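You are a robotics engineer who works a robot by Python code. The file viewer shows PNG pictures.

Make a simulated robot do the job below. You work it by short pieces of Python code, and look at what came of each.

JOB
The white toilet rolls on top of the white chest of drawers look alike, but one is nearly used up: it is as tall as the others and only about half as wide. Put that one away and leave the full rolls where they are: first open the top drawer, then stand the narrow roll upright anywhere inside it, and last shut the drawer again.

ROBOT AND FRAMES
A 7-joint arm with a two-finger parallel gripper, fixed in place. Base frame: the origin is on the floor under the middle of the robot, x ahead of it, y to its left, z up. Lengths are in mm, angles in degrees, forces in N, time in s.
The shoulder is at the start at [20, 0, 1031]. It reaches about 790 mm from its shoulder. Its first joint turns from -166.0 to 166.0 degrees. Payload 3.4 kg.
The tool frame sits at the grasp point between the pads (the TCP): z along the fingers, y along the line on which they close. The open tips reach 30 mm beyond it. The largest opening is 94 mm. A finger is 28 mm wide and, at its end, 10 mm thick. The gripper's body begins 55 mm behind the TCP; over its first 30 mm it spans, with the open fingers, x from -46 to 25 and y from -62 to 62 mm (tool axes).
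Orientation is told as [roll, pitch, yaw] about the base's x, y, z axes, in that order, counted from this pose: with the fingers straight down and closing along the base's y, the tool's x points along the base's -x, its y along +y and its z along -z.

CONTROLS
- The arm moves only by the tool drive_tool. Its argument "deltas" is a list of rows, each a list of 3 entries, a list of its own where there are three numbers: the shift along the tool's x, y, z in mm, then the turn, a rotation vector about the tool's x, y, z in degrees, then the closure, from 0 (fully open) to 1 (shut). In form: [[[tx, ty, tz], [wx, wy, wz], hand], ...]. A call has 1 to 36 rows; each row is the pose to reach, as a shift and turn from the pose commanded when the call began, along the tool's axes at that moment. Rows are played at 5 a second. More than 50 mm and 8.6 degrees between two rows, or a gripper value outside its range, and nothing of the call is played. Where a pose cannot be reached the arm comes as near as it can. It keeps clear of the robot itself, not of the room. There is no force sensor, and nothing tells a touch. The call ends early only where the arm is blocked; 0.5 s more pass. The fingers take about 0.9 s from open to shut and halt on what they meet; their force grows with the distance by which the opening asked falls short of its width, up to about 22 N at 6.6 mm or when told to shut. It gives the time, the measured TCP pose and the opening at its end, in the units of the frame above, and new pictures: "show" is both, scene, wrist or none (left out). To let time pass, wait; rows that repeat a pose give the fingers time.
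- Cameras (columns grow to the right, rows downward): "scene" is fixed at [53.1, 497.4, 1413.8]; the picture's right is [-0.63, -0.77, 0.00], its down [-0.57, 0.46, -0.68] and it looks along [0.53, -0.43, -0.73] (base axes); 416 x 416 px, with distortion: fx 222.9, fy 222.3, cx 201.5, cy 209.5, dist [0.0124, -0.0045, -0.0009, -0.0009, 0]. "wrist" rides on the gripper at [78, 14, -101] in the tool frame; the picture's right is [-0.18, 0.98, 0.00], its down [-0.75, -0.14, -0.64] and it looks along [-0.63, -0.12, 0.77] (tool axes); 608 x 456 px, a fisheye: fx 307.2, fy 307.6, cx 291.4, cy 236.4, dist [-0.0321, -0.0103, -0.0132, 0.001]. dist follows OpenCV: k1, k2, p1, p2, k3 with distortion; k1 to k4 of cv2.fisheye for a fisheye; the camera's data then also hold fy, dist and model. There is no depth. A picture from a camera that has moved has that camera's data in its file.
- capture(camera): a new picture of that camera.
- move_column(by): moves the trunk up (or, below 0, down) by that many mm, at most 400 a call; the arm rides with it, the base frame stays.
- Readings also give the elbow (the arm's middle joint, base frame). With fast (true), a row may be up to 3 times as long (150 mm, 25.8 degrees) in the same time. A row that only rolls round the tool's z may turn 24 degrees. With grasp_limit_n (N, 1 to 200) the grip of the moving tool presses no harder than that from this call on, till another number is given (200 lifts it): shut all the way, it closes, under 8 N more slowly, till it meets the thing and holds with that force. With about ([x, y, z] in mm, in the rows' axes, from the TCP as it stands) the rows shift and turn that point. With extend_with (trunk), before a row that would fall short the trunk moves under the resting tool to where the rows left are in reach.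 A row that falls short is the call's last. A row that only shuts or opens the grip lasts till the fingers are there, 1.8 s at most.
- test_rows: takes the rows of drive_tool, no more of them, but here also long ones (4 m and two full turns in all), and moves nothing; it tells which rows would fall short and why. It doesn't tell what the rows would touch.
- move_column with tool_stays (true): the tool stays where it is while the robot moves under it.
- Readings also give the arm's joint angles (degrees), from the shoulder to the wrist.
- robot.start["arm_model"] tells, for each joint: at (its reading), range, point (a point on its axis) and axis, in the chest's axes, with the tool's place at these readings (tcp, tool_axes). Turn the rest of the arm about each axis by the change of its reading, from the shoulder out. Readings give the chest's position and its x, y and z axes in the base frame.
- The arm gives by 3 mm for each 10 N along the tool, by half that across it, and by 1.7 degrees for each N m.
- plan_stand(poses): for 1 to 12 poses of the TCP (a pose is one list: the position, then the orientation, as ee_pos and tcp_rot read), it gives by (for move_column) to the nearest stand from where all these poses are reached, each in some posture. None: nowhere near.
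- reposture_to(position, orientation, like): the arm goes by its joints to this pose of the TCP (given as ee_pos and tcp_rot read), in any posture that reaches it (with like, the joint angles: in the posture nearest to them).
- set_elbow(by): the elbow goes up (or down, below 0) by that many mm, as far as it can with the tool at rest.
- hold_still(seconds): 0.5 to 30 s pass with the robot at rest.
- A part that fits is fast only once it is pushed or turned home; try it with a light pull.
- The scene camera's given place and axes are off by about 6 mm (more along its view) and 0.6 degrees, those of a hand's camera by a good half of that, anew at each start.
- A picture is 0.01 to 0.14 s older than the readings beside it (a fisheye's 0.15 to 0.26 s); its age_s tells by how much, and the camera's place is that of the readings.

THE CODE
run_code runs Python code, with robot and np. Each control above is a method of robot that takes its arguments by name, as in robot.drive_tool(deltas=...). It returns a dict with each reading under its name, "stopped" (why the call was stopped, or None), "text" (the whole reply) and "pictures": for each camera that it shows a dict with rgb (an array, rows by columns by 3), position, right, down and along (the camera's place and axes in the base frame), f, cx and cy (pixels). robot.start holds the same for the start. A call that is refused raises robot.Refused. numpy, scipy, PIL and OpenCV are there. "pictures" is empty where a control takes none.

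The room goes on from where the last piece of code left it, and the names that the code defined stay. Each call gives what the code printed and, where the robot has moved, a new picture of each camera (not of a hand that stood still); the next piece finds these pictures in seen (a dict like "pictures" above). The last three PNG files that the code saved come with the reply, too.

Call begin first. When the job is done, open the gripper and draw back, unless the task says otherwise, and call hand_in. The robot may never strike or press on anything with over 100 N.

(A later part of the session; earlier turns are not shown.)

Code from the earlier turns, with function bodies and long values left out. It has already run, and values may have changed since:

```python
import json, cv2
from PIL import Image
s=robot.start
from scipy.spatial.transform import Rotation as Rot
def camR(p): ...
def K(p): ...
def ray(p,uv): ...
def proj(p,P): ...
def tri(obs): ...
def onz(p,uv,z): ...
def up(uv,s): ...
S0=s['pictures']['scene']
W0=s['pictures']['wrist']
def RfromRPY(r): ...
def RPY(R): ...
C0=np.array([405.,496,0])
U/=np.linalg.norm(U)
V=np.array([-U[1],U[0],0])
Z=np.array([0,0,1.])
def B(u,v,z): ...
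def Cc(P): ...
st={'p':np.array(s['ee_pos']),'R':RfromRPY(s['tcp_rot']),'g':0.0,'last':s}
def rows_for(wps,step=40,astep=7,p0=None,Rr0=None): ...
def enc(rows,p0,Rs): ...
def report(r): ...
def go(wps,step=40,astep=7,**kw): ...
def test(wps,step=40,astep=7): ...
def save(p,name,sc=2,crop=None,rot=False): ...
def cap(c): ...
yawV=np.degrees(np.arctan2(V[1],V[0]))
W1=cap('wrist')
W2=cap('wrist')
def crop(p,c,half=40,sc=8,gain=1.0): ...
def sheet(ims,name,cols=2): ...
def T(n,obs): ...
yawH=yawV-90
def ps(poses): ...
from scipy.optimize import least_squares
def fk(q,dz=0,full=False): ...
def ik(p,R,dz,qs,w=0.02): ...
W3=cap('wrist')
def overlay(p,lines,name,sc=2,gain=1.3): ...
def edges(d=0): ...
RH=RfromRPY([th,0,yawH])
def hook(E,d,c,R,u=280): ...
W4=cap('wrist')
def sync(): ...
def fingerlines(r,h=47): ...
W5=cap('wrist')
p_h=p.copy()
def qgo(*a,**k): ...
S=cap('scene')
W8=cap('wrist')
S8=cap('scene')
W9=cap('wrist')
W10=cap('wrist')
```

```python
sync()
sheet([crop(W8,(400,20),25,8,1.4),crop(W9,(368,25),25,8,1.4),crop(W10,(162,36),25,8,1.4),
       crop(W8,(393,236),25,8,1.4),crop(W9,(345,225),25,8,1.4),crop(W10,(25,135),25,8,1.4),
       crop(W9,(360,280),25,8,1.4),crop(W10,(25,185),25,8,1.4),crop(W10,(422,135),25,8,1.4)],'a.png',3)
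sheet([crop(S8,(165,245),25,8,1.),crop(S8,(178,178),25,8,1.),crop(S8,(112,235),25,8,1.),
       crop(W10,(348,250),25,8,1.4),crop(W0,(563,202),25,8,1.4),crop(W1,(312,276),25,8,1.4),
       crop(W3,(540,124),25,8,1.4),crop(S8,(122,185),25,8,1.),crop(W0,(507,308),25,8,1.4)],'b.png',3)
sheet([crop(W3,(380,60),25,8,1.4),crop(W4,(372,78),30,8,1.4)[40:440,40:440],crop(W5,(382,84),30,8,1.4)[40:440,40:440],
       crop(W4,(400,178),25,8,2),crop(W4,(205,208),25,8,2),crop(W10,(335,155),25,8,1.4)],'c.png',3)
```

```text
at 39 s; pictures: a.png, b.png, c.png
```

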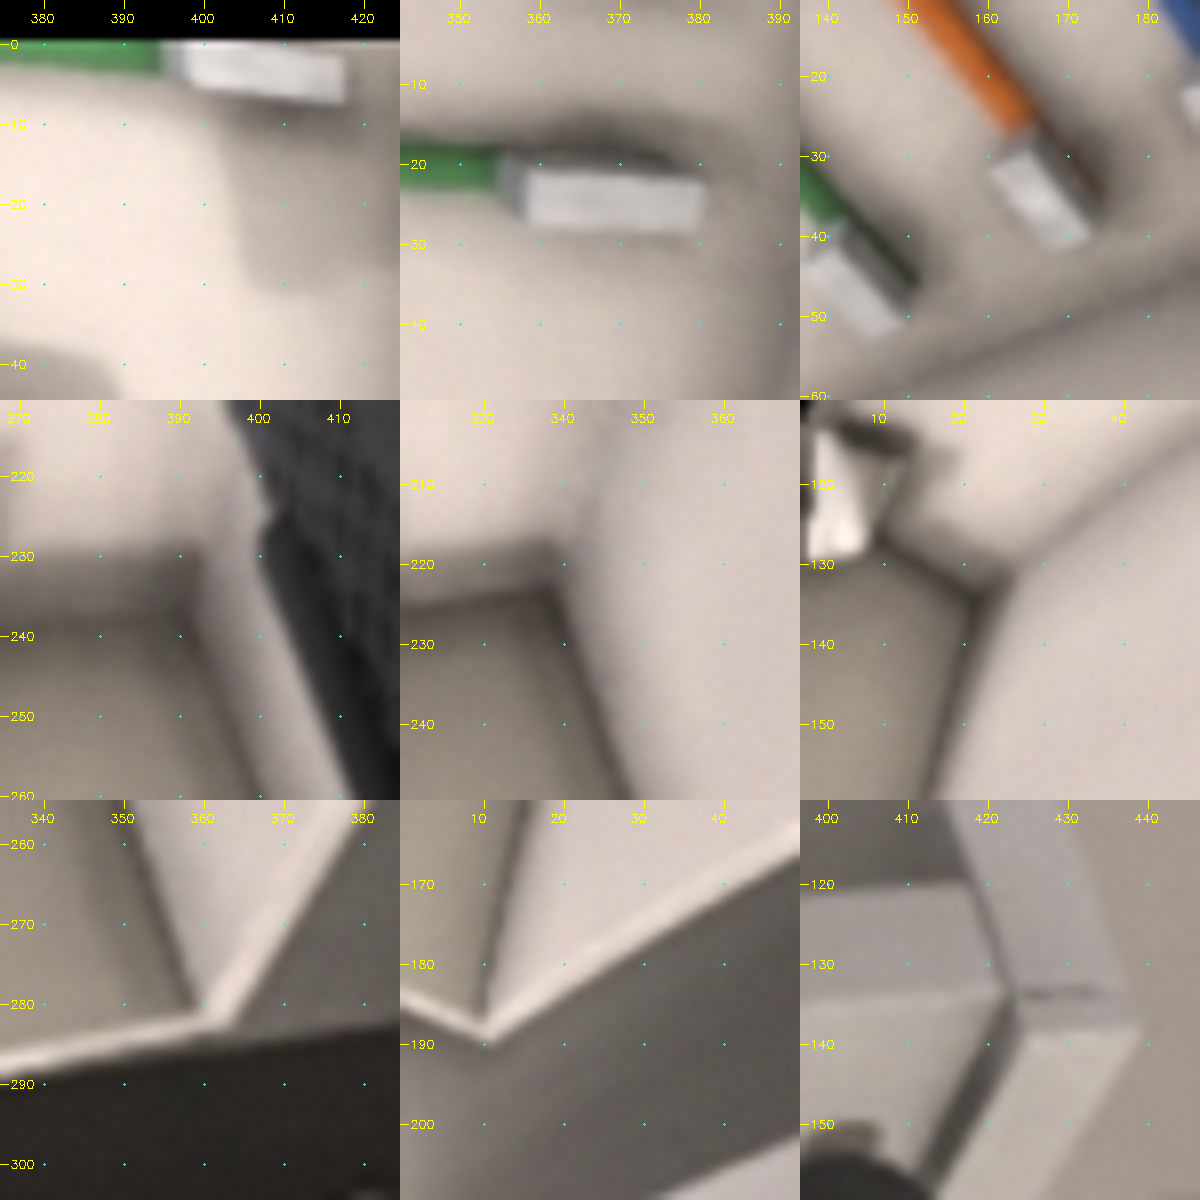

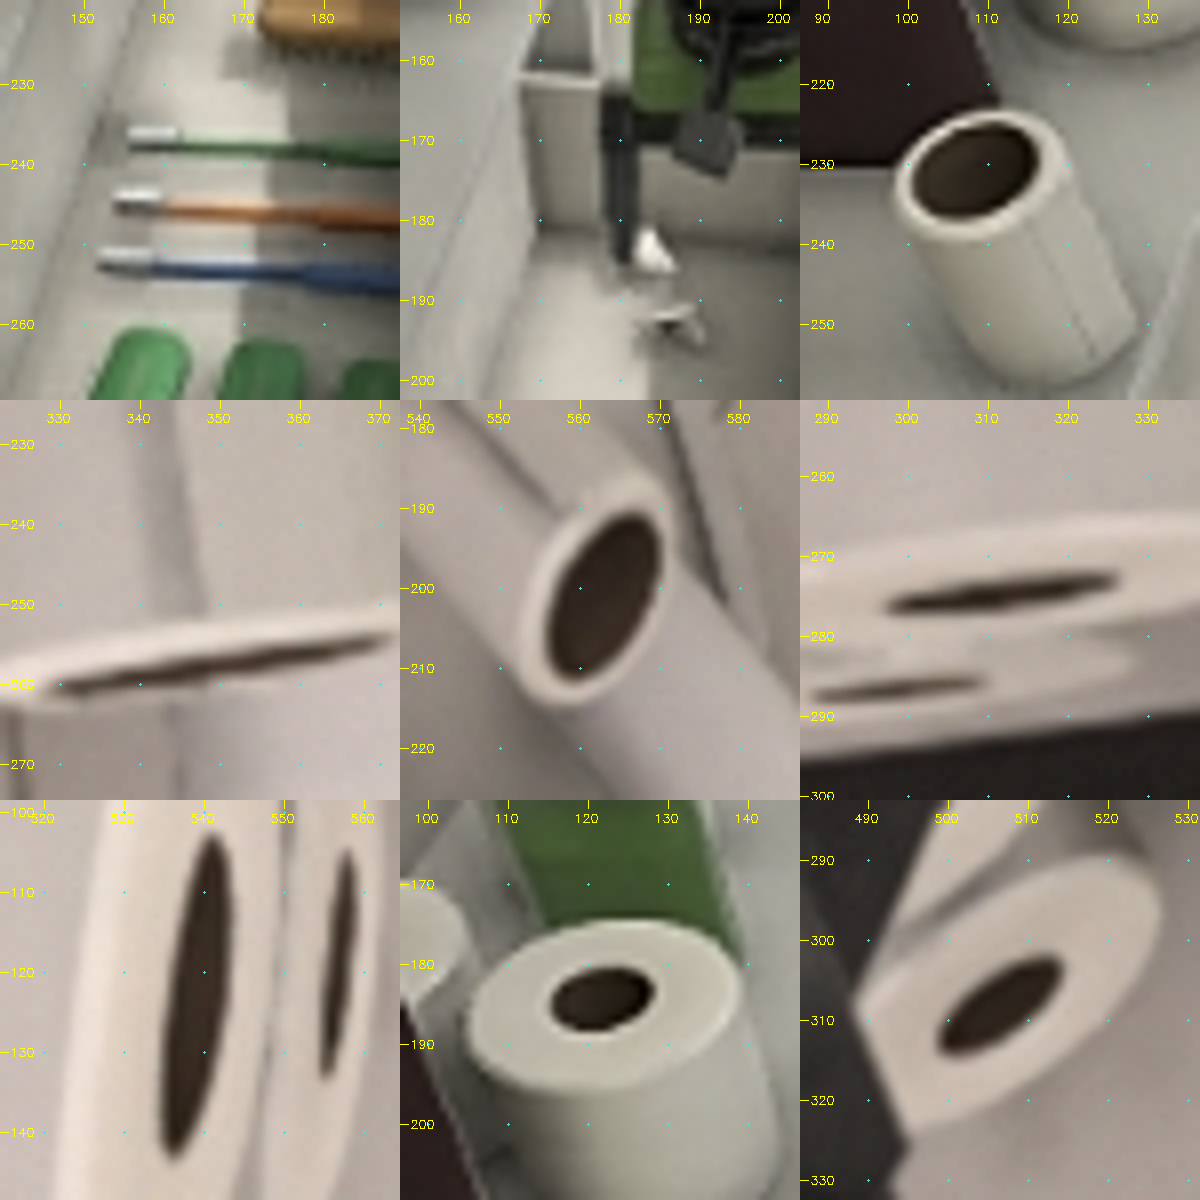

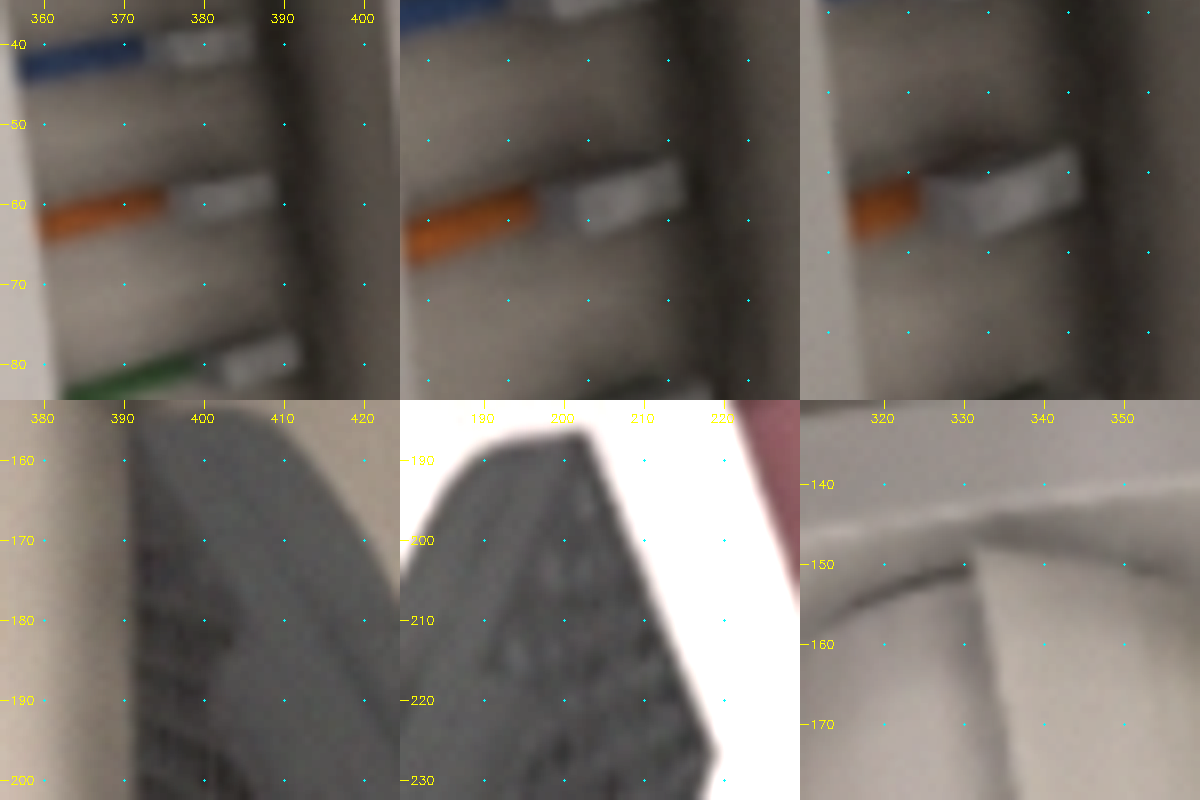

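```python
F={
'd1nf':[(W1,(463.7,122.7)),(W2,(493,143.5)),(W0,(521,109)),(S0,(128,291))],
'd1ff':[(W1,(40.5,180)),(W2,(10,228.5)),(S0,(176.5,156.3))],
'tbnl':[(W1,(483.5,167)),(W2,(504.5,202.5)),(W0,(545.5,123.5)),(W10,(417.5,119.7))],
'tbnh':[(W1,(487,176)),(W2,(505.5,213.5)),(W0,(550.5,127.5)),(W10,(422,133))],
'tbfl':[(W1,(31,221.5)),(W2,(15.7,278))],
'tbfh':[(W1,(30,230.5)),(W2,(17,287)),(S0,(174.5,140))],
'screw':[(W1,(468.6,186.7)),(W0,(553.8,146)),(S0,(108.7,272.2))],
'sidetop':[(W1,(495,178.5)),(W2,(513,216.5)),(W0,(557.5,124)),(S0,(118,282.5)),(W10,(439.3,138))],
'gbrush':[(W8,(407.7,3.2)),(W9,(369.2,24.8)),(W10,(143.3,46.8)),(S8,(158.7,236.2))],
'obrush':[(W10,(166.7,35.3)),(S8,(156.7,244))],
'obrush_c':[(W3,(383.2,59)),(W4,(375,77.3)),(W5,(384.3,82.5))],
'dfbb':[(W8,(391.5,237)),(W9,(338.5,223)),(W10,(22.5,134)),(S8,(169.7,181))],
'dfbt':[(W9,(359.5,281)),(W10,(10,187))],
'roll':[(W10,(350,257.6)),(W0,(562.8,201.2)),(S8,(108.4,230.8))],
'full1':[(W1,(311.8,274.8)),(W3,(538.7,123)),(S8,(121.8,184.4))],
'full2':[(W1,(299,286.6)),(W3,(556.7,119)),(W0,(506.5,308.2))],
}
def corr(p,x):
    q=dict(p); d=x[:6] if p['model']=='fisheye' else x[6:12]
    Rc=camR(p); q['position']=np.array(p['position'])+Rc@d[:3]
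    Rn=Rc@Rot.from_rotvec(np.radians(d[3:])).as_matrix()
    q['right'],q['down'],q['along']=Rn.T
    return q
# tool-frame camera
Rt0=RfromRPY(s['tcp_rot'])
Wt=dict(W0); Wt['position']=Rt0.T@(W0['position']-np.array(s['ee_pos'])); 
for k in('right','down','along'): Wt[k]=Rt0.T@W0[k]
print(Wt['position'],camR(Wt).T)
names=list(F); X0=np.array([tri(F[n])[0] for n in names])
def res(x):
    out=[x[:3]/2.5,x[3:6]/0.3,x[6:9]/5,x[9:12]/0.5,[(x[12]-13.5)/1.0,(x[13]-30)/1.5]]
    X=x[14:].reshape(-1,3)
    for n,P in zip(names,X):
        for p,uv in F[n]: out.append((proj(corr(p,x),P)[0]-uv)/0.8)
    a,zt=x[12:14]
    out.append(((proj(corr(Wt,x),[[a,47.15,zt],[-a,47.15,zt],[a,-47.15,zt],[-a,-47.15,zt]])-np.array([(391,156),(391.5,201),(202.5,186.5),(219,227)]))/1.5).ravel())
    return np.concatenate(out)
sol=least_squares(res,np.r_[np.zeros(12),13.5,30,X0.ravel()],loss='soft_l1')
XC=sol.x; print(XC[:14].round(2), np.sqrt(np.mean(res(XC)**2)), res(XC)[-8:].round(1))
for n,P in zip(names,XC[14:].reshape(-1,3)):
    print(n,Cc(P),[np.round(np.linalg.norm(proj(corr(p,XC),P)[0]-uv),1).item() for p,uv in F[n]])
```

```text
[ 76.07441723  14.12567685 -99.89218336] [[-1.84404082e-01  9.82802305e-01  4.62845606e-04]
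 [-7.52277304e-01 -1.40823629e-01 -6.43669149e-01]
 [-6.32536309e-01 -1.19064471e-01  7.65306154e-01]]
[-3.090e+00 -1.780e+00 -4.560e+00  1.300e-01 -3.200e-01 -1.000e-01
  2.820e+00  2.530e+00  5.800e-01 -2.000e-02  2.500e-01 -2.400e-01
  1.343e+01  2.957e+01] 0.773483052834055 [-0.3  0.3 -0.2  0.5  1.1 -0.1  0.9 -0.1]
d1nf [ 11.3  -1.9 733.4] [0.7, 0.2, 0.5, 0.6]
d1ff [747.6  -4.5 737.1] [2.1, 1.4, 0.2]
tbnl [  8.   -3.8 815.8] [0.9, 0.4, 0.9, 0.7]
tbnh [  8.   -3.8 830.8] [1.3, 0.4, 0.8, 0.3]
tbfl [750.1  -6.  817.3] [1.7, 1.7]
tbfh [750.6  -3.4 832.6] [1.2, 3.1, 0.4]
screw [ 20.4  34.7 830.6] [0.5, 0.6, 0.2]
sidetop [ -8.3  -3.3 836.9] [1.7, 0.4, 0.7, 0.5, 0.3]
gbrush [320.1   2.1 601.8] [0.5, 0.2, 0.5, 0.5]
obrush [277.5  -1.9 604.2] [0.1, 0.4]
obrush_c [278.  190.4 609.5] [0.8, 0.2, 0.6]
dfbb [712.4  36.9 589.3] [0.3, 0.2, 1.2, 0.5]
dfbt [677.3  23.8 729.5] [0.0, 0.0]
roll [ 91.   34.9 928.5] [0.3, 1.0, 0.4]
full1 [280.4  68.8 929.6] [0.9, 0.5, 0.1]
full2 [297.  188.9 930.3] [0.5, 0.9, 1.0]
at 39 s; pictures: none, as the robot has not moved
```

```python
def cc(p): return corr(p,XC)
def circ(u,v,z,r,n=48): return np.array([B(u+r*np.cos(a),v+r*np.sin(a),z) for a in np.linspace(0,2*np.pi,n,endpoint=False)])
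def ovc(p,sets,c,half=70,sc=6,gain=1.3):
    a=crop(p,c,half,sc,gain); x0=int(c[0]-half);y0=int(c[1]-half)
    for P,col in sets:
        for x,y in (proj(cc(p),P)-[x0,y0]+0.5)*sc-0.5:
            if abs(x)<5000 and abs(y)<5000: cv2.circle(a,(int(round(x)),int(round(y))),1,col,-1)
    return a
sets=[(circ(91,35,929,26.5),(255,0,0)),(circ(91,35,831,26.5),(255,0,0))]
sheet([ovc(W10,sets,(340,205),75,4),ovc(W0,sets,(548,185),50,6),ovc(S8,sets,(113,240),30,10,1)],'a.png',3)
def TT(n,obs): return T(n,[(cc(p),uv) for p,uv in obs])
TT('brush',[(W8,(336.5,61)),(W9,(286,94)),(W10,(69,48))])
for p,uv in[(W8,(300,75)),(W8,(372,75)),(W9,(249,110)),(W9,(324,105))]: print('brush far edge',Cc(onz(cc(p),uv,615)))
for p,uv in[(W8,(325,193)),(W9,(276,198))]: print('scraps',Cc(onz(cc(p),uv,595)))
for p,uv in[(W8,(228,5)),(W8,(245,150)),(W8,(263,290)),(W9,(150,5)),(W9,(187,185)),(W9,(226,298))]: print('front inner top',Cc(onz(cc(p),uv,735)))
for p,uv in[(W8,(202,5)),(W8,(220,150)),(W8,(249,290)),(W9,(119,5)),(W9,(163,178))]: print('front outer top',Cc(onz(cc(p),uv,735)))
print('roll4', TT('roll4',[(W3,(524,252)),(S0,(117,146.5))]))
for uv in [(509,278),(515,270)]: print(Cc(onz(cc(W3),uv,930)))
for uv in [(104.5,147),(131,144),(117,146.5)]: print(Cc(onz(cc(S0),uv,930)))
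```

```text
brush [620.9 146.7 620.7] [401.4 -86.4 620.7] [1.9, 1.9, 1.9]
brush far edge [ 420.7 -127.5  615. ]
brush far edge [419.6 -44.1 615. ]
brush far edge [ 419.3 -125.7  615. ]
brush far edge [420.8 -40.7 615. ]
scraps [603.8 -91.7 595. ]
scraps [603.3 -89.5 595. ]
front inner top [ 331.8 -185.3  735. ]
front inner top [ 451.5 -183.8  735. ]
front inner top [ 639.9 -186.8  735. ]
front inner top [ 257.8 -185.4  735. ]
front inner top [ 397.6 -187.3  735. ]
front inner top [ 630.3 -188.2  735. ]
front outer top [ 328.3 -203.2  735. ]
front outer top [ 449.3 -204.3  735. ]
front outer top [ 638.2 -203.8  735. ]
front outer top [ 251.6 -201.9  735. ]
front outer top [ 385.7 -203.4  735. ]
roll4 [876.6 250.3 930.8] [503.9 169.7 930.8] [3.4, 3.4]
roll4 [876.6 250.3 930.8]
[545.  141.4 930. ]
[546.7 166.8 930. ]
[489.7 217.6 930. ]
[525.6 121.7 930. ]
[499.9 170.3 930. ]
at 39 s; pictures: a.png
```

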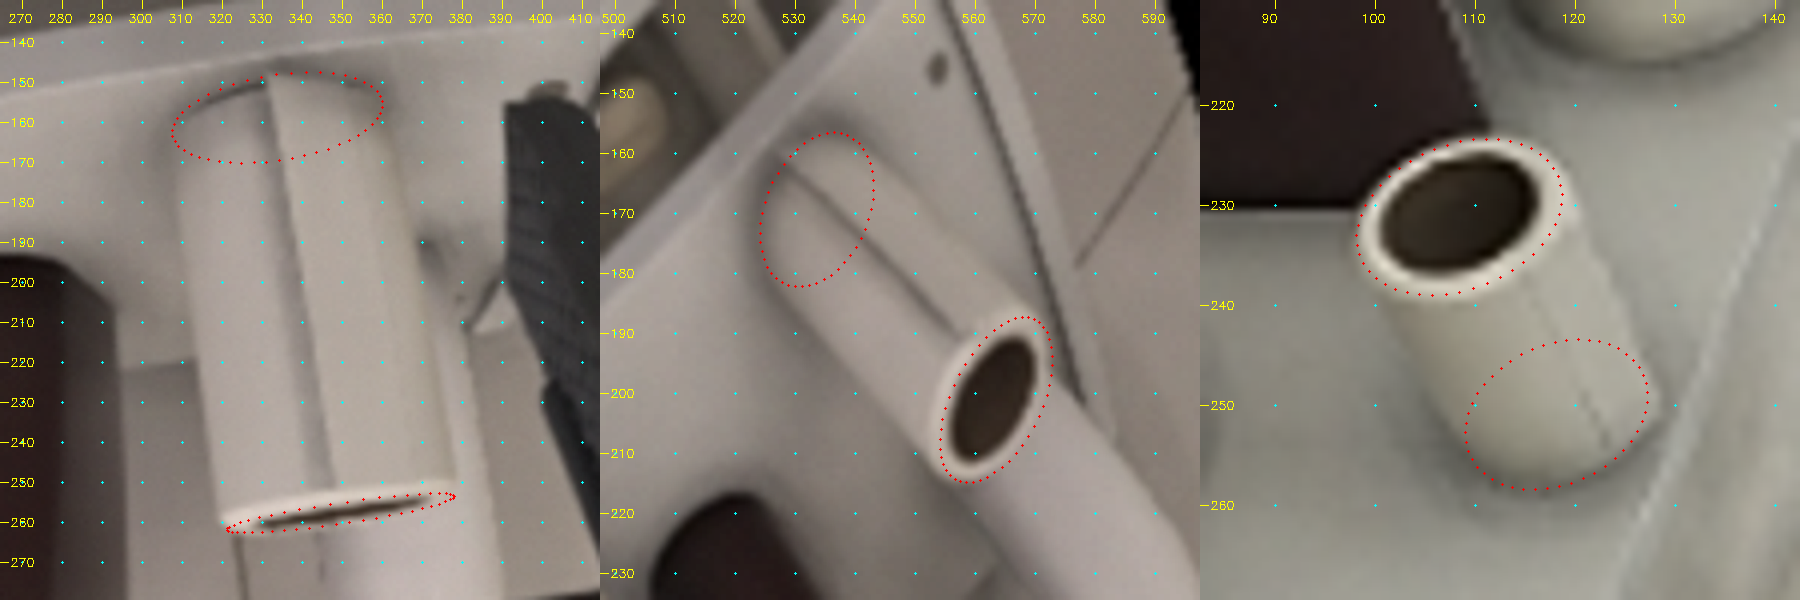

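```python
def boxpts(x,y,z,n=5):
    return np.array([[a,b,c] for a in np.linspace(*x,n) for b in np.linspace(*y,n*2) for c in np.linspace(*z,n)])
def handpts(gap):
    h=gap/2
    P=[boxpts((-14,14),(h,h+12),(-55,30)),boxpts((-14,14),(-h-12,-h),(-55,30)),boxpts((-46,25),(-62,62),(-120,-55))]
    P=np.vstack(P); rad=np.zeros(len(P))
    ex=np.array([[87,16,-112],[60,10,-135],[0,0,-140],[0,0,-170],[0,0,-205]]); er=np.array([30,20,45,45,55])
    return np.vstack([P,ex]),np.r_[rad,er]
OB={'front':((10,750),(-204,-185),(560,737)),'board':((-8,765),(-5,290),(815,837)),'back':((50,700),(28,40),(585,732)),'brush':((380,422),(-130,-40),(585,628)),'floor':((50,700),(-185,30),(570,588)),
    'full':((226,335),(15,123),(831,930)),'green':((370,470),(50,160),(831,1080))}
def dist(Pw,rad,ob):
    Pc=np.c_[(Pw-C0)@U,(Pw-C0)@V,Pw[:,2]]
    lo=np.array([o[0] for o in ob]);hi=np.array([o[1] for o in ob])
    d=np.linalg.norm(np.maximum(0,np.maximum(lo-Pc,Pc-hi)),axis=1)-rad
    return d.min()
def Rg(al,head,flip):
    R=RfromRPY([0,-al,yawH+head])
    return R@np.diag([-1.,-1,1]) if flip else R
HP,HR=handpts(78)
def armpts(q,dz):
    f=fk(q,dz,True); e,w=f[3],f[5]
    return np.linspace(e,w,12),np.full(12,55.)
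out=[]
for flip in (0,1):
  for al in (42,48):
    for head in (20,35,50,65):
      for (u,v) in ((470,-55),(470,-75)):
        R=Rg(al,head,flip); p=B(u,v,588+70)
        q,e=ik(p,R,-145,[0,70,0,50,0,30,(-150 if flip else 30)])
        ds={}
        for k,ob in OB.items():
            ds[k]=min(dist(p+Z*h+HP@R.T,HR,ob) for h in (0,40,80,120,160))
        ap,ar=armpts(q,-145)
        print(flip,al,head,(u,v),q,e,{k:int(v) for k,v in ds.items() if v<40},int(dist(ap,ar,OB['front'])))
```

```text
0 42 20 (470, -55) [-23.  90. -27.  19.  10.  44.  48.] 0.1 {'front': 37, 'board': 0, 'back': 24, 'brush': 37, 'floor': 38} 38
0 42 20 (470, -75) [-24.  81. -13.  40.  21.  29.  36.] 0.0 {'front': 17, 'board': 13, 'brush': 31, 'floor': 38} 41
0 42 35 (470, -55) [-20.  79. -11.  45.  12.  20.  25.] 0.0 {'front': 22, 'board': 0, 'back': 23, 'brush': 29, 'floor': 38} 29
0 42 35 (470, -75) [-19.  74.  -9.  56.  12.  13.  24.] 0.0 {'front': 2, 'board': 14, 'brush': 21, 'floor': 38} 22
0 42 50 (470, -55) [-15.  75.  -9.  52.  -1.  11.  12.] 0.0 {'front': 3, 'board': 4, 'back': 26, 'brush': 20, 'floor': 38} 24
0 42 50 (470, -75) [-14.  71.  -8.  61.  -1.   6.  11.] 0.0 {'front': -16, 'board': 17, 'brush': 15, 'floor': 38} 23
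0 42 65 (470, -55) [ -9.  76.  -9.  51. -15.  11.   0.] 0.0 {'front': -19, 'board': 9, 'back': 33, 'brush': 14, 'floor': 38} 13
0 42 65 (470, -75) [ -8.  72.  -9.  60. -15.   6.  -3.] 0.0 {'front': -30, 'board': 23, 'brush': 5, 'floor': 38} 16
0 48 20 (470, -55) [-26.  88. -20.  30.  22.  32.  40.] 0.0 {'front': 35, 'board': 0, 'back': 24, 'brush': 32, 'floor': 39} 23
0 48 20 (470, -75) [-26.  81. -12.  45.  26.  20.  37.] 0.0 {'front': 15, 'board': 13, 'brush': 31, 'floor': 39} 25
0 48 35 (470, -55) [-22.  78. -10.  52.  16.   9.  26.] 0.0 {'front': 17, 'board': 0, 'back': 23, 'brush': 23, 'floor': 39} 11
0 48 35 (470, -75) [-21.  74.  -8.  61.  16.   3.  26.] 0.0 {'front': 0, 'board': 12, 'brush': 22, 'floor': 39} 4
0 48 50 (470, -55) [-16.  74.  -9.  59.   2.  -0.  13.] 0.0 {'front': 1, 'board': 5, 'back': 25, 'brush': 18, 'floor': 39} 5
0 48 50 (470, -75) [-15.  71.  -8.  67.   1.  -5.  11.] 0.0 {'front': -18, 'board': 14, 'brush': 15, 'floor': 39} 1
0 48 65 (470, -55) [-10.  74.  -9.  58. -14.  -1.  -2.] 0.0 {'front': -21, 'board': 6, 'back': 32, 'brush': 14, 'floor': 39} 5
0 48 65 (470, -75) [ -8.  71.  -8.  66. -15.  -5.  -4.] 0.0 {'front': -30, 'board': 20, 'brush': 7, 'floor': 39} 5
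1 42 20 (470, -55) [ -23.   90.  -27.   19.   10.   44. -133.] 0.1 {'front': 32, 'board': 0, 'back': 24, 'brush': 37, 'floor': 38} 38
1 42 20 (470, -75) [ -24.   81.  -13.   40.   21.   29. -144.] 0.0 {'front': 12, 'board': 15, 'brush': 31, 'floor': 38} 41
1 42 35 (470, -55) [ -20.   79.  -10.   45.   12.   20. -155.] 0.0 {'front': 13, 'board': 0, 'back': 23, 'brush': 29, 'floor': 38} 29
1 42 35 (470, -75) [ -19.   74.   -9.   56.   12.   13. -156.] 0.0 {'front': 0, 'board': 14, 'brush': 21, 'floor': 38} 22
1 42 50 (470, -55) [ -15.   75.   -9.   52.   -1.   11. -168.] 0.0 {'front': 2, 'board': 4, 'back': 26, 'brush': 20, 'floor': 38} 24
1 42 50 (470, -75) [ -14.   71.   -8.   61.   -1.    6. -169.] 0.0 {'front': 0, 'board': 17, 'brush': 15, 'floor': 38} 23
1 42 65 (470, -55) [ -12.   77.  -19.   49.  -21.   10. -172.] 0.0 {'front': 0, 'board': 9, 'back': 33, 'brush': 14, 'floor': 38} 16
1 42 65 (470, -75) [ -13.   74.  -23.   58.  -24.    4. -172.] 0.0 {'front': -9, 'board': 23, 'brush': 5, 'floor': 38} 14
1 48 20 (470, -55) [ -26.   88.  -20.   30.   22.   32. -140.] 0.0 {'front': 30, 'board': 0, 'back': 24, 'brush': 32, 'floor': 39} 23
1 48 20 (470, -75) [ -26.   81.  -12.   46.   26.   20. -143.] 0.0 {'front': 10, 'board': 13, 'brush': 31, 'floor': 39} 21
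1 48 35 (470, -55) [ -22.   78.  -10.   52.   16.    9. -154.] 0.0 {'front': 10, 'board': 0, 'back': 23, 'brush': 30, 'floor': 39} 11
1 48 35 (470, -75) [ -21.   74.   -8.   61.   16.    3. -154.] 0.0 {'front': 0, 'board': 12, 'brush': 22, 'floor': 39} 4
1 48 50 (470, -55) [ -16.   74.   -9.   59.    2.   -0. -167.] 0.0 {'front': 0, 'board': 5, 'back': 25, 'brush': 21, 'floor': 39} 5
1 48 50 (470, -75) [ -15.   71.   -8.   67.    1.   -5. -169.] 0.0 {'front': -11, 'board': 14, 'brush': 15, 'floor': 39} 1
1 48 65 (470, -55) [ -14.   76.  -21.   57.  -21.   -3. -172.] 0.0 {'front': -6, 'board': 6, 'back': 32, 'brush': 14, 'floor': 39} -1
1 48 65 (470, -75) [ -15.   73.  -26.   64.  -25.   -8. -172.] 0.0 {'front': -23, 'board': 20, 'brush': 7, 'floor': 39} 7
at 39 s; pictures: none, as the robot has not moved
```

```python
def handpts(gap):
    h=gap/2
    P=[boxpts((-14,14),(h,h+15),(-65,30)),boxpts((-14,14),(-h-15,-h),(-65,30)),boxpts((-46,25),(-55,55),(-120,-55))]
    P=np.vstack(P); rad=np.zeros(len(P))
    ex=np.array([[87,16,-112],[60,10,-135],[0,0,-140],[0,0,-170],[0,0,-205]]); er=np.array([30,20,45,45,55])
    return np.vstack([P,ex]),np.r_[rad,er]
HP,HR=handpts(76)
for al in (34,38,42):
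    for dz in (-140,-60,0):
        R=Rg(al,90,0); print('grasp',al,dz,ik(B(91,35,905)-R[:,2]*5,R,dz,[-45,40,0,60,0,40,0]))
for al in (36,39,42):
    for head in (20,28,36):
      for (u,v) in ((468,-62),(468,-72),(468,-82)):
        R=Rg(al,head,0); p=B(u,v,588+76)-R[:,2]*5
        q,e=ik(p,R,-148,[0,70,0,50,0,30,30])
        ds={}
        for k,ob in OB.items():
            ds[k]=min(dist(p+Z*h+HP@R.T,HR,ob) for h in (0,40,80,120,160))
        ap,ar=armpts(q,-148)
        q2,e2=ik(p+Z*170,R,-148,q)
        print(al,head,(u,v),q,e,q2[3],e2,{k:int(v) for k,v in ds.items() if v<35},int(dist(ap,ar,OB['front'])))
```

```text
grasp 34 -140 (array([-44.,  54.,  -0.,  37.,  -0.,  54.,   0.]), 0.0)
grasp 34 -60 (array([-44.,  55.,  -0.,  53.,  -0.,  38.,   0.]), 0.0)
grasp 34 0 (array([-44.,  59.,  -0.,  58.,  -0.,  29.,   0.]), 0.0)
grasp 38 -140 (array([-44.,  50.,  -0.,  48.,  -0.,  44.,   0.]), 0.0)
grasp 38 -60 (array([-44.,  53.,  -0.,  60.,  -0.,  29.,   0.]), 0.0)
grasp 38 0 (array([-44.,  58.,  -0.,  64.,  -0.,  21.,   0.]), 0.0)
grasp 42 -140 (array([-44.,  47.,  -0.,  57.,  -0.,  35.,   0.]), 0.0)
grasp 42 -60 (array([-44.,  51.,  -0.,  66.,  -0.,  21.,   0.]), 0.0)
grasp 42 0 (array([-44.,  56.,  -0.,  69.,  -0.,  13.,   0.]), 0.0)
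36 20 (468, -62) [-21.  87. -22.  21.   8.  48.  44.] 0.1 14.0 5.8 {'board': 2, 'back': 31} 50
36 20 (468, -72) [-22.  81. -15.  33.  15.  40.  37.] 0.0 16.0 0.2 {'front': 32, 'board': 8, 'brush': 34} 61
36 20 (468, -82) [-22.  78. -12.  41.  17.  35.  35.] 0.0 31.0 0.0 {'front': 22, 'board': 18, 'brush': 32} 56
36 28 (468, -62) [-21.  80. -13.  36.  12.  35.  30.] 0.0 22.0 0.0 {'front': 33, 'board': 2, 'back': 30, 'brush': 33} 57
36 28 (468, -72) [-20.  76. -11.  44.  13.  31.  29.] 0.0 34.0 0.0 {'front': 24, 'board': 8, 'brush': 29} 57
36 28 (468, -82) [-20.  74.  -9.  50.  14.  27.  28.] 0.0 42.0 0.0 {'front': 14, 'board': 18, 'brush': 26} 48
36 36 (468, -62) [-19.  76. -10.  44.   8.  28.  23.] 0.0 35.0 0.0 {'front': 24, 'board': 2, 'back': 31, 'brush': 28} 55
36 36 (468, -72) [-18.  73.  -9.  50.   8.  24.  23.] 0.0 42.0 0.0 {'front': 14, 'board': 9, 'brush': 23} 54
36 36 (468, -82) [-18.  71.  -8.  55.   8.  21.  22.] 0.0 49.0 0.0 {'front': 4, 'board': 19, 'brush': 19} 50
39 20 (468, -62) [-23.  84. -18.  29.  15.  41.  39.] 0.0 14.0 0.8 {'board': 1, 'back': 31} 52
39 20 (468, -72) [-24.  80. -14.  38.  19.  34.  36.] 0.0 30.0 0.0 {'front': 29, 'board': 8, 'brush': 34} 55
39 20 (468, -82) [-23.  77. -12.  45.  20.  30.  35.] 0.0 39.0 0.0 {'front': 19, 'board': 18, 'brush': 32} 51
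39 28 (468, -62) [-22.  78. -12.  42.  15.  29.  30.] 0.0 34.0 0.0 {'front': 29, 'board': 1, 'back': 30, 'brush': 33} 52
39 28 (468, -72) [-21.  75. -10.  48.  15.  25.  29.] 0.0 42.0 0.0 {'front': 20, 'board': 7, 'brush': 30} 50
39 28 (468, -82) [-21.  73.  -9.  54.  16.  21.  29.] 0.0 48.0 0.0 {'front': 11, 'board': 17, 'brush': 27} 41
39 36 (468, -62) [-19.  75. -10.  49.  10.  22.  23.] 0.0 43.0 0.0 {'front': 22, 'board': 1, 'back': 31, 'brush': 29} 42
39 36 (468, -72) [-19.  72.  -9.  54.  10.  18.  23.] 0.0 49.0 0.0 {'front': 12, 'board': 8, 'brush': 24} 47
39 36 (468, -82) [-18.  70.  -8.  59.  10.  16.  22.] 0.0 54.0 0.0 {'front': 2, 'board': 18, 'brush': 20} 42
42 20 (468, -62) [-25.  83. -16.  34.  20.  35.  37.] 0.0 27.0 0.0 {'board': 0, 'back': 30} 45
42 20 (468, -72) [-25.  79. -13.  42.  22.  29.  36.] 0.0 37.0 0.0 {'front': 26, 'board': 7, 'brush': 34} 49
42 20 (468, -82) [-24.  76. -11.  48.  23.  25.  35.] 0.0 44.0 0.0 {'front': 16, 'board': 17, 'brush': 32} 48
42 28 (468, -62) [-23.  77. -11.  46.  17.  23.  30.] 0.0 41.0 0.0 {'front': 26, 'board': 0, 'back': 30, 'brush': 33} 46
42 28 (468, -72) [-22.  75. -10.  52.  18.  20.  30.] 0.0 47.0 0.0 {'front': 16, 'board': 7, 'brush': 30} 35
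42 28 (468, -82) [-22.  72.  -9.  57.  18.  16.  29.] 0.0 53.0 0.0 {'front': 7, 'board': 17, 'brush': 28} 39
42 36 (468, -62) [-20.  74.  -9.  53.  12.  16.  24.] 0.0 49.0 0.0 {'front': 18, 'board': 0, 'back': 31, 'brush': 29} 35
42 36 (468, -72) [-20.  72.  -8.  58.  12.  13.  23.] 0.0 54.0 0.0 {'front': 8, 'board': 8, 'brush': 26} 31
42 36 (468, -82) [-19.  70.  -8.  62.  12.  10.  23.] 0.0 59.0 0.0 {'front': 1, 'board': 18, 'brush': 22} 30
at 39 s; pictures: none, as the robot has not moved
```

```python
AL=38
RG_=Rg(AL,90,0)
pg=B(91,35,905)-RG_[:,2]*5
wp=[(pg-RG_[:,2]*75,RG_,0)]
test(wp+[(pg,RG_,0),(pg+Z*30,RG_,0),(pg+Z*30-V*140,RG_,0)])
r,e=qgo(wp,step=25)
W11=cap('wrist')
sets=[(circ(91,35,929,27),(255,0,0)),(circ(91,35,831,27),(255,0,0))]
Image.fromarray(ovc(W11,sets,(300,200),150,4)).save('a.png')
```

```text
every row is in reach
at [ 90.8 -15.3 970. ] err [-0.2 -1.1  2. ] rot [-0.3, -37.9, 43.6] gap 94.3 J [-49.9, 37.5, -17.6, 59.0, -18.2, 44.5, 13.5] None
at 41 s; pictures: scene, wrist, a.png
```

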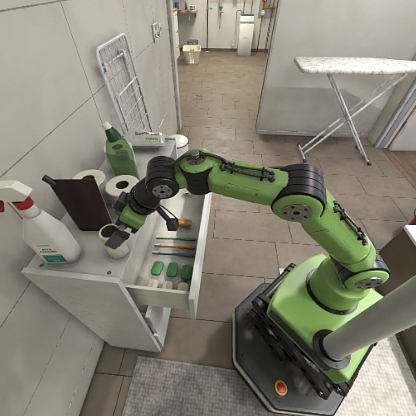

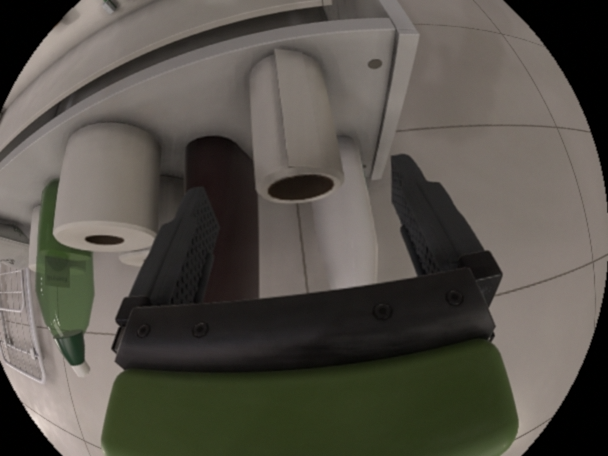

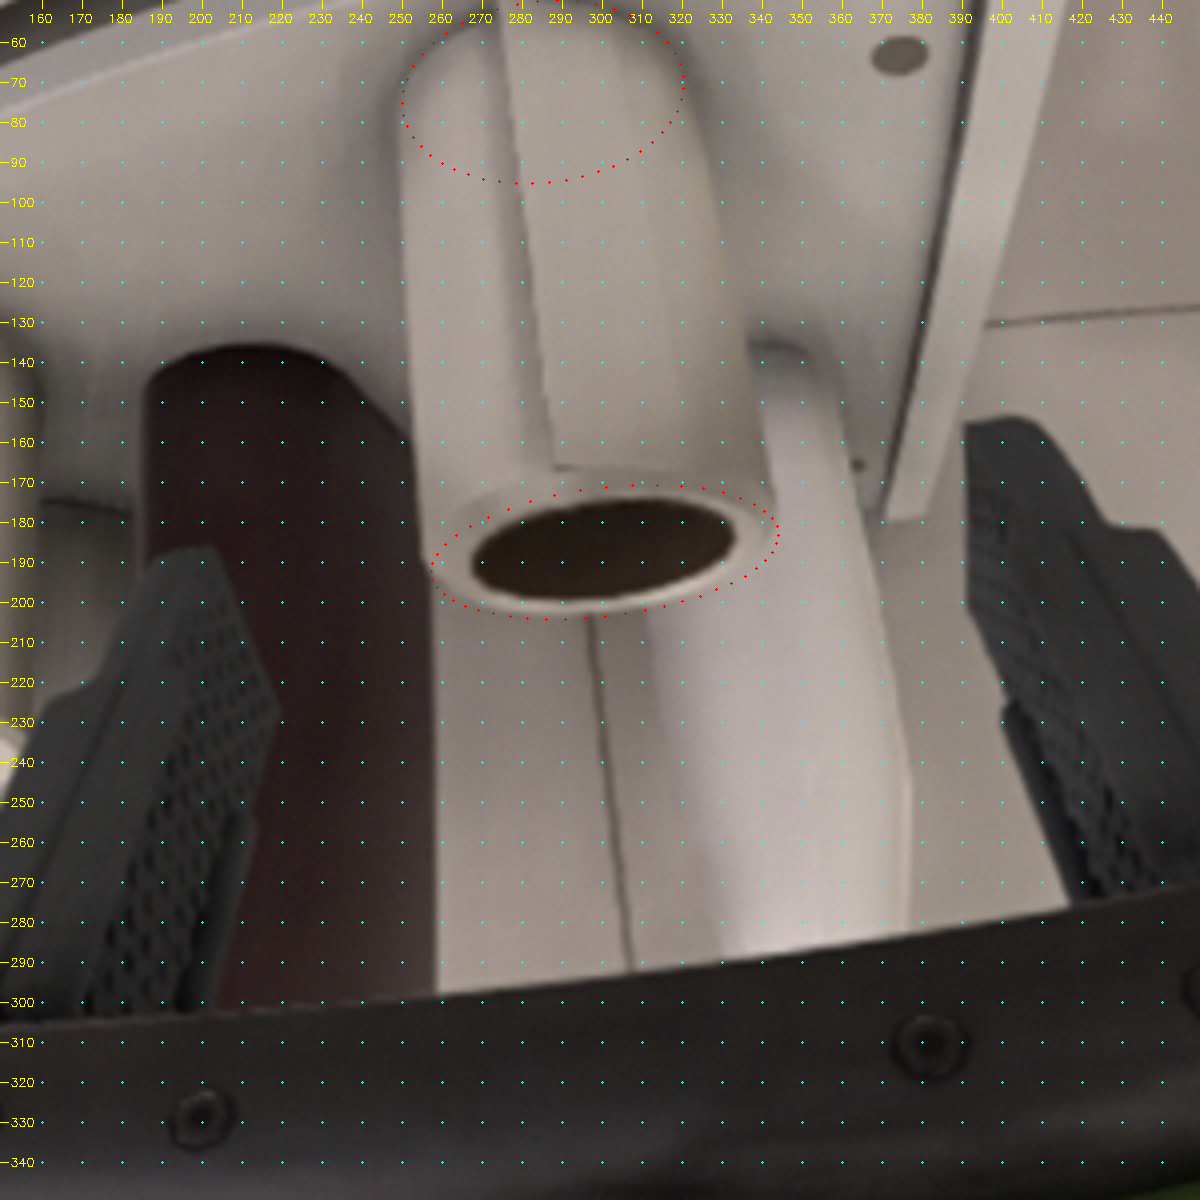

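```python
pg=B(91.5,35,903)-RG_[:,2]*4
r,e=qgo([(pg,RG_,0)],step=10)
W12=cap('wrist')
r,e=qgo([(pg,RG_,1),(pg,RG_,1),(pg,RG_,1)],grasp_limit_n=10)
rg=r
W13=cap('wrist')
sheet([ovc(W12,sets,(310,200),130,3),ovc(W13,sets,(310,200),130,3)],'a.png')
```

```text
at [ 90.   33.2 906.8] err [-1.5  0.6  0.6] rot [-0.2, -38.0, 43.6] gap 94.3 J [-47.5, 49.9, -14.8, 48.5, -16.6, 42.4, 13.9] None
at [ 90.4  32.8 905.9] err [-1.1  0.2 -0.3] rot [0.0, -38.1, 43.5] gap 54.1 J [-47.3, 49.9, -14.6, 48.5, -16.7, 42.2, 13.9] None
at 46 s; pictures: scene, wrist, a.png
```

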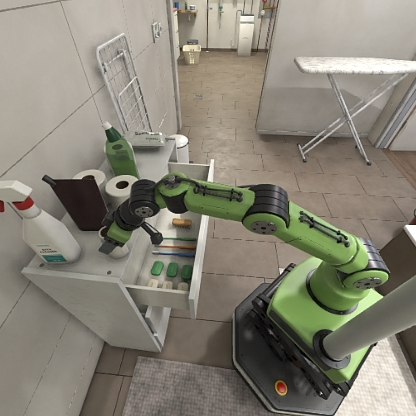

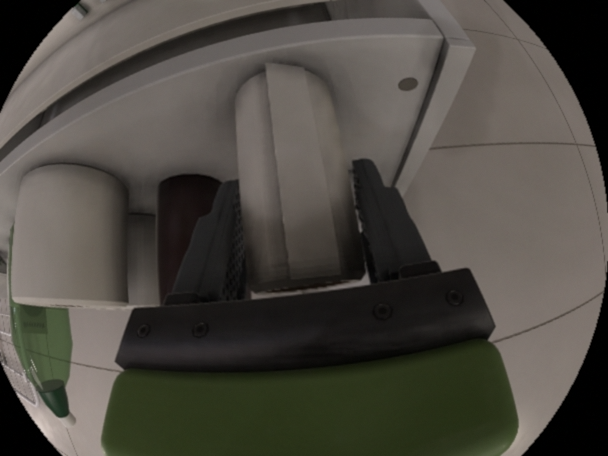

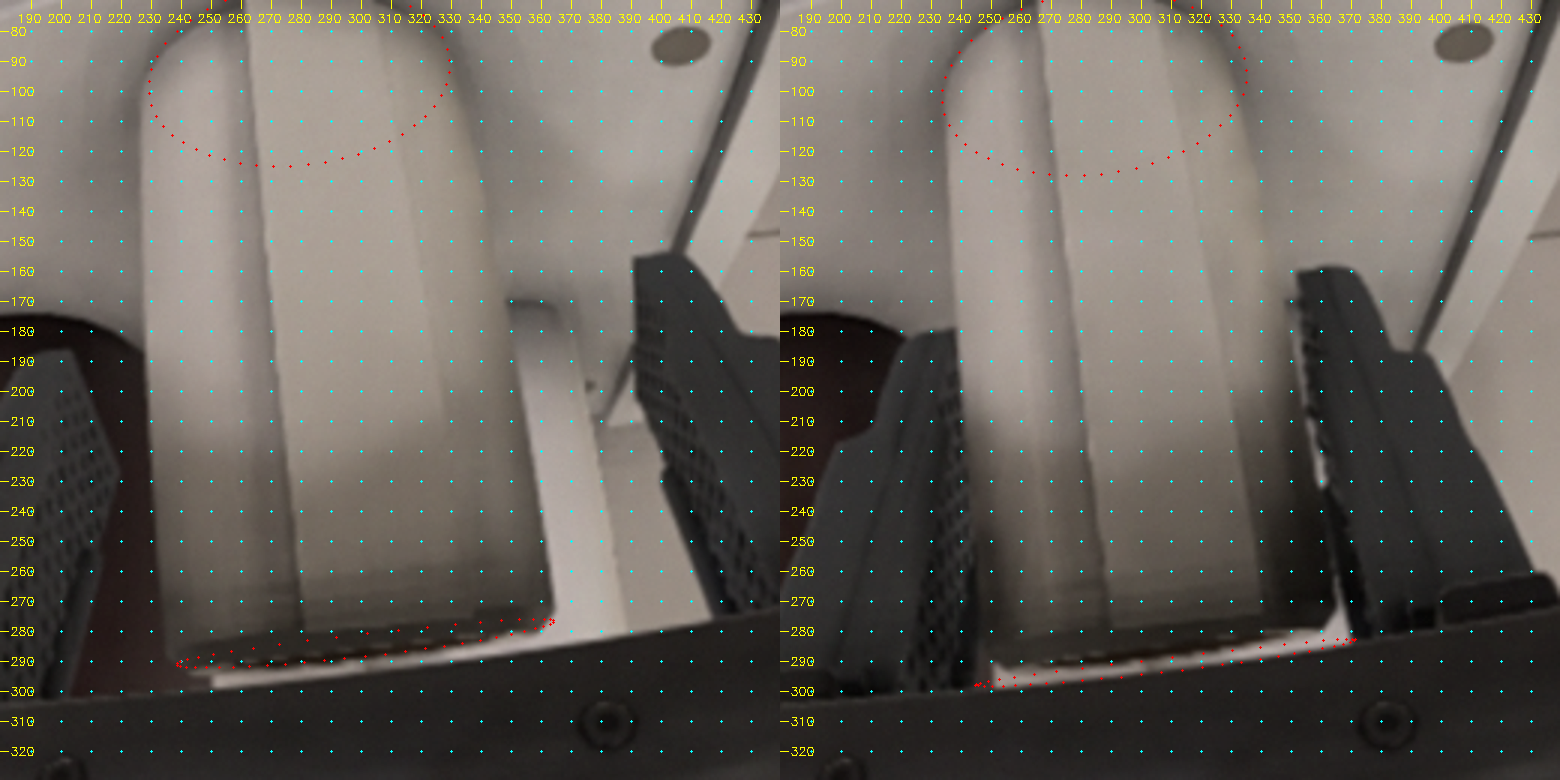

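```python
RP=Rg(AL,28,0)
def tcp_for(u,v,zb,R): # roll axis u,v; bottom zb
    return B(u,v,zb+72)-R[:,2]*4
wp1=[(pg+Z*25,RG_,1),(pg+Z*25-V*130,RG_,1)]
wp2=[(tcp_for(300,-110,815,Rg(AL,50,0)),Rg(AL,50,0),1),(tcp_for(468,-88,770,RP),RP,1)]
test(wp1+wp2+[(tcp_for(468,-88,640,RP),RP,1),(tcp_for(468,-70,586,RP),RP,1)])
r,e=qgo(wp1[:1],step=8)
r,e=qgo(wp1[1:],step=20)
W14=cap('wrist'); save(W14,'a.png',1.5)
```

```text
every row is in reach
at [ 90.   30.3 930.9] err [-1.5 -2.3 -0.3] rot [-0.1, -38.0, 43.5] gap 53.7 J [-46.1, 49.7, -12.8, 43.1, -16.8, 47.9, 14.1] None
at [ 92.5 -98.2 930.5] err [ 1.  -0.8 -0.7] rot [-0.2, -38.0, 43.5] gap 53.7 J [-58.6, 22.6, -23.1, 94.8, -11.7, 25.1, 5.4] None
at 49 s; pictures: scene, wrist, a.png
```

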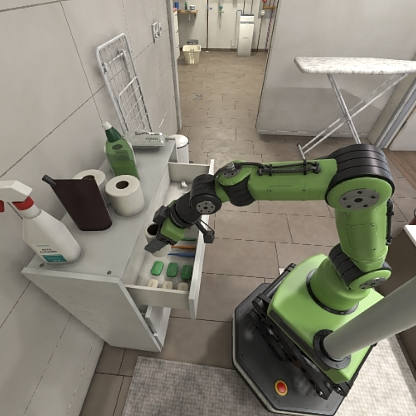

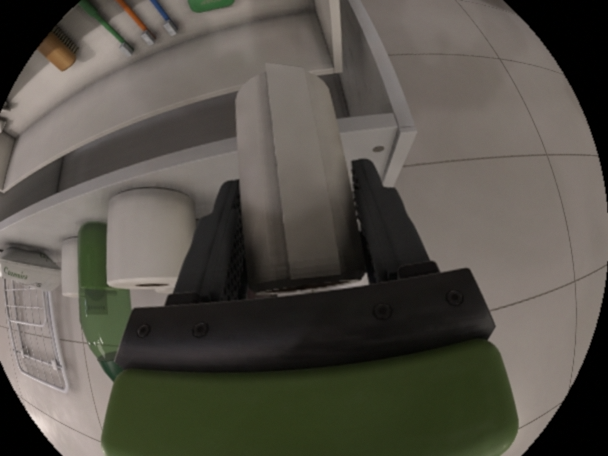

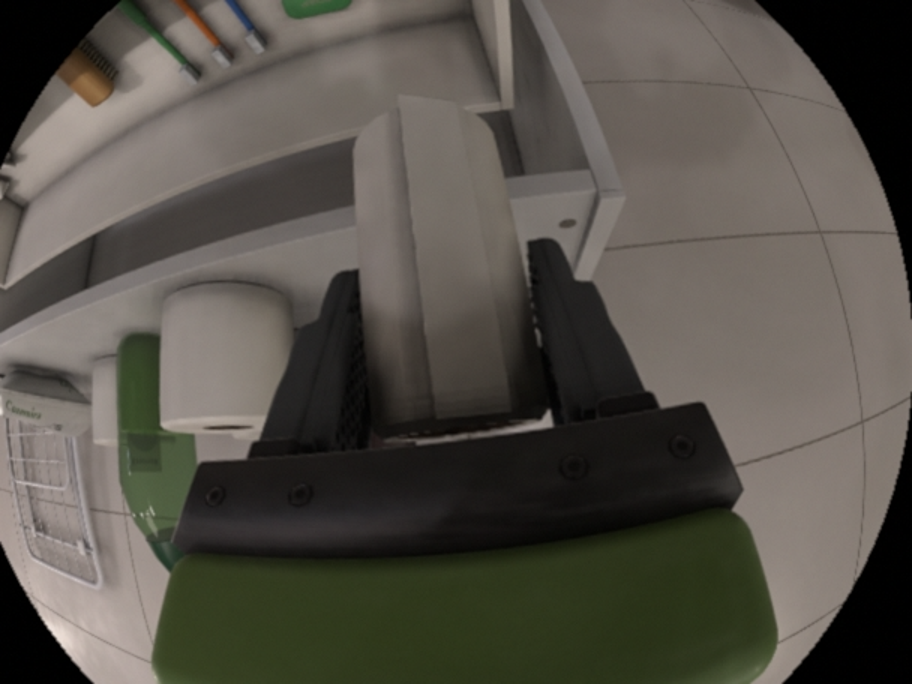

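```python
r,e=qgo(wp2,step=25,astep=5)
W15=cap('wrist'); 
sets=[(circ(468,-70,588,27),(255,0,0)),(circ(468,-88,588,27),(0,0,255))]
Image.fromarray(ovc(W15,sets,(300,200),200,3)).save('a.png')
S=cap('scene'); save(S,'b.png',6,crop=(120,110,280,270))
```

```text
at [464.9 -91.1 844.1] err [-0.9 -1.9 -1.1] rot [-0.3, -38.1, -18.1] gap 53.7 J [-25.1, 56.2, -26.9, 53.0, -2.2, 40.7, 36.1] None
at 53 s; pictures: scene, wrist, a.png, b.png
```

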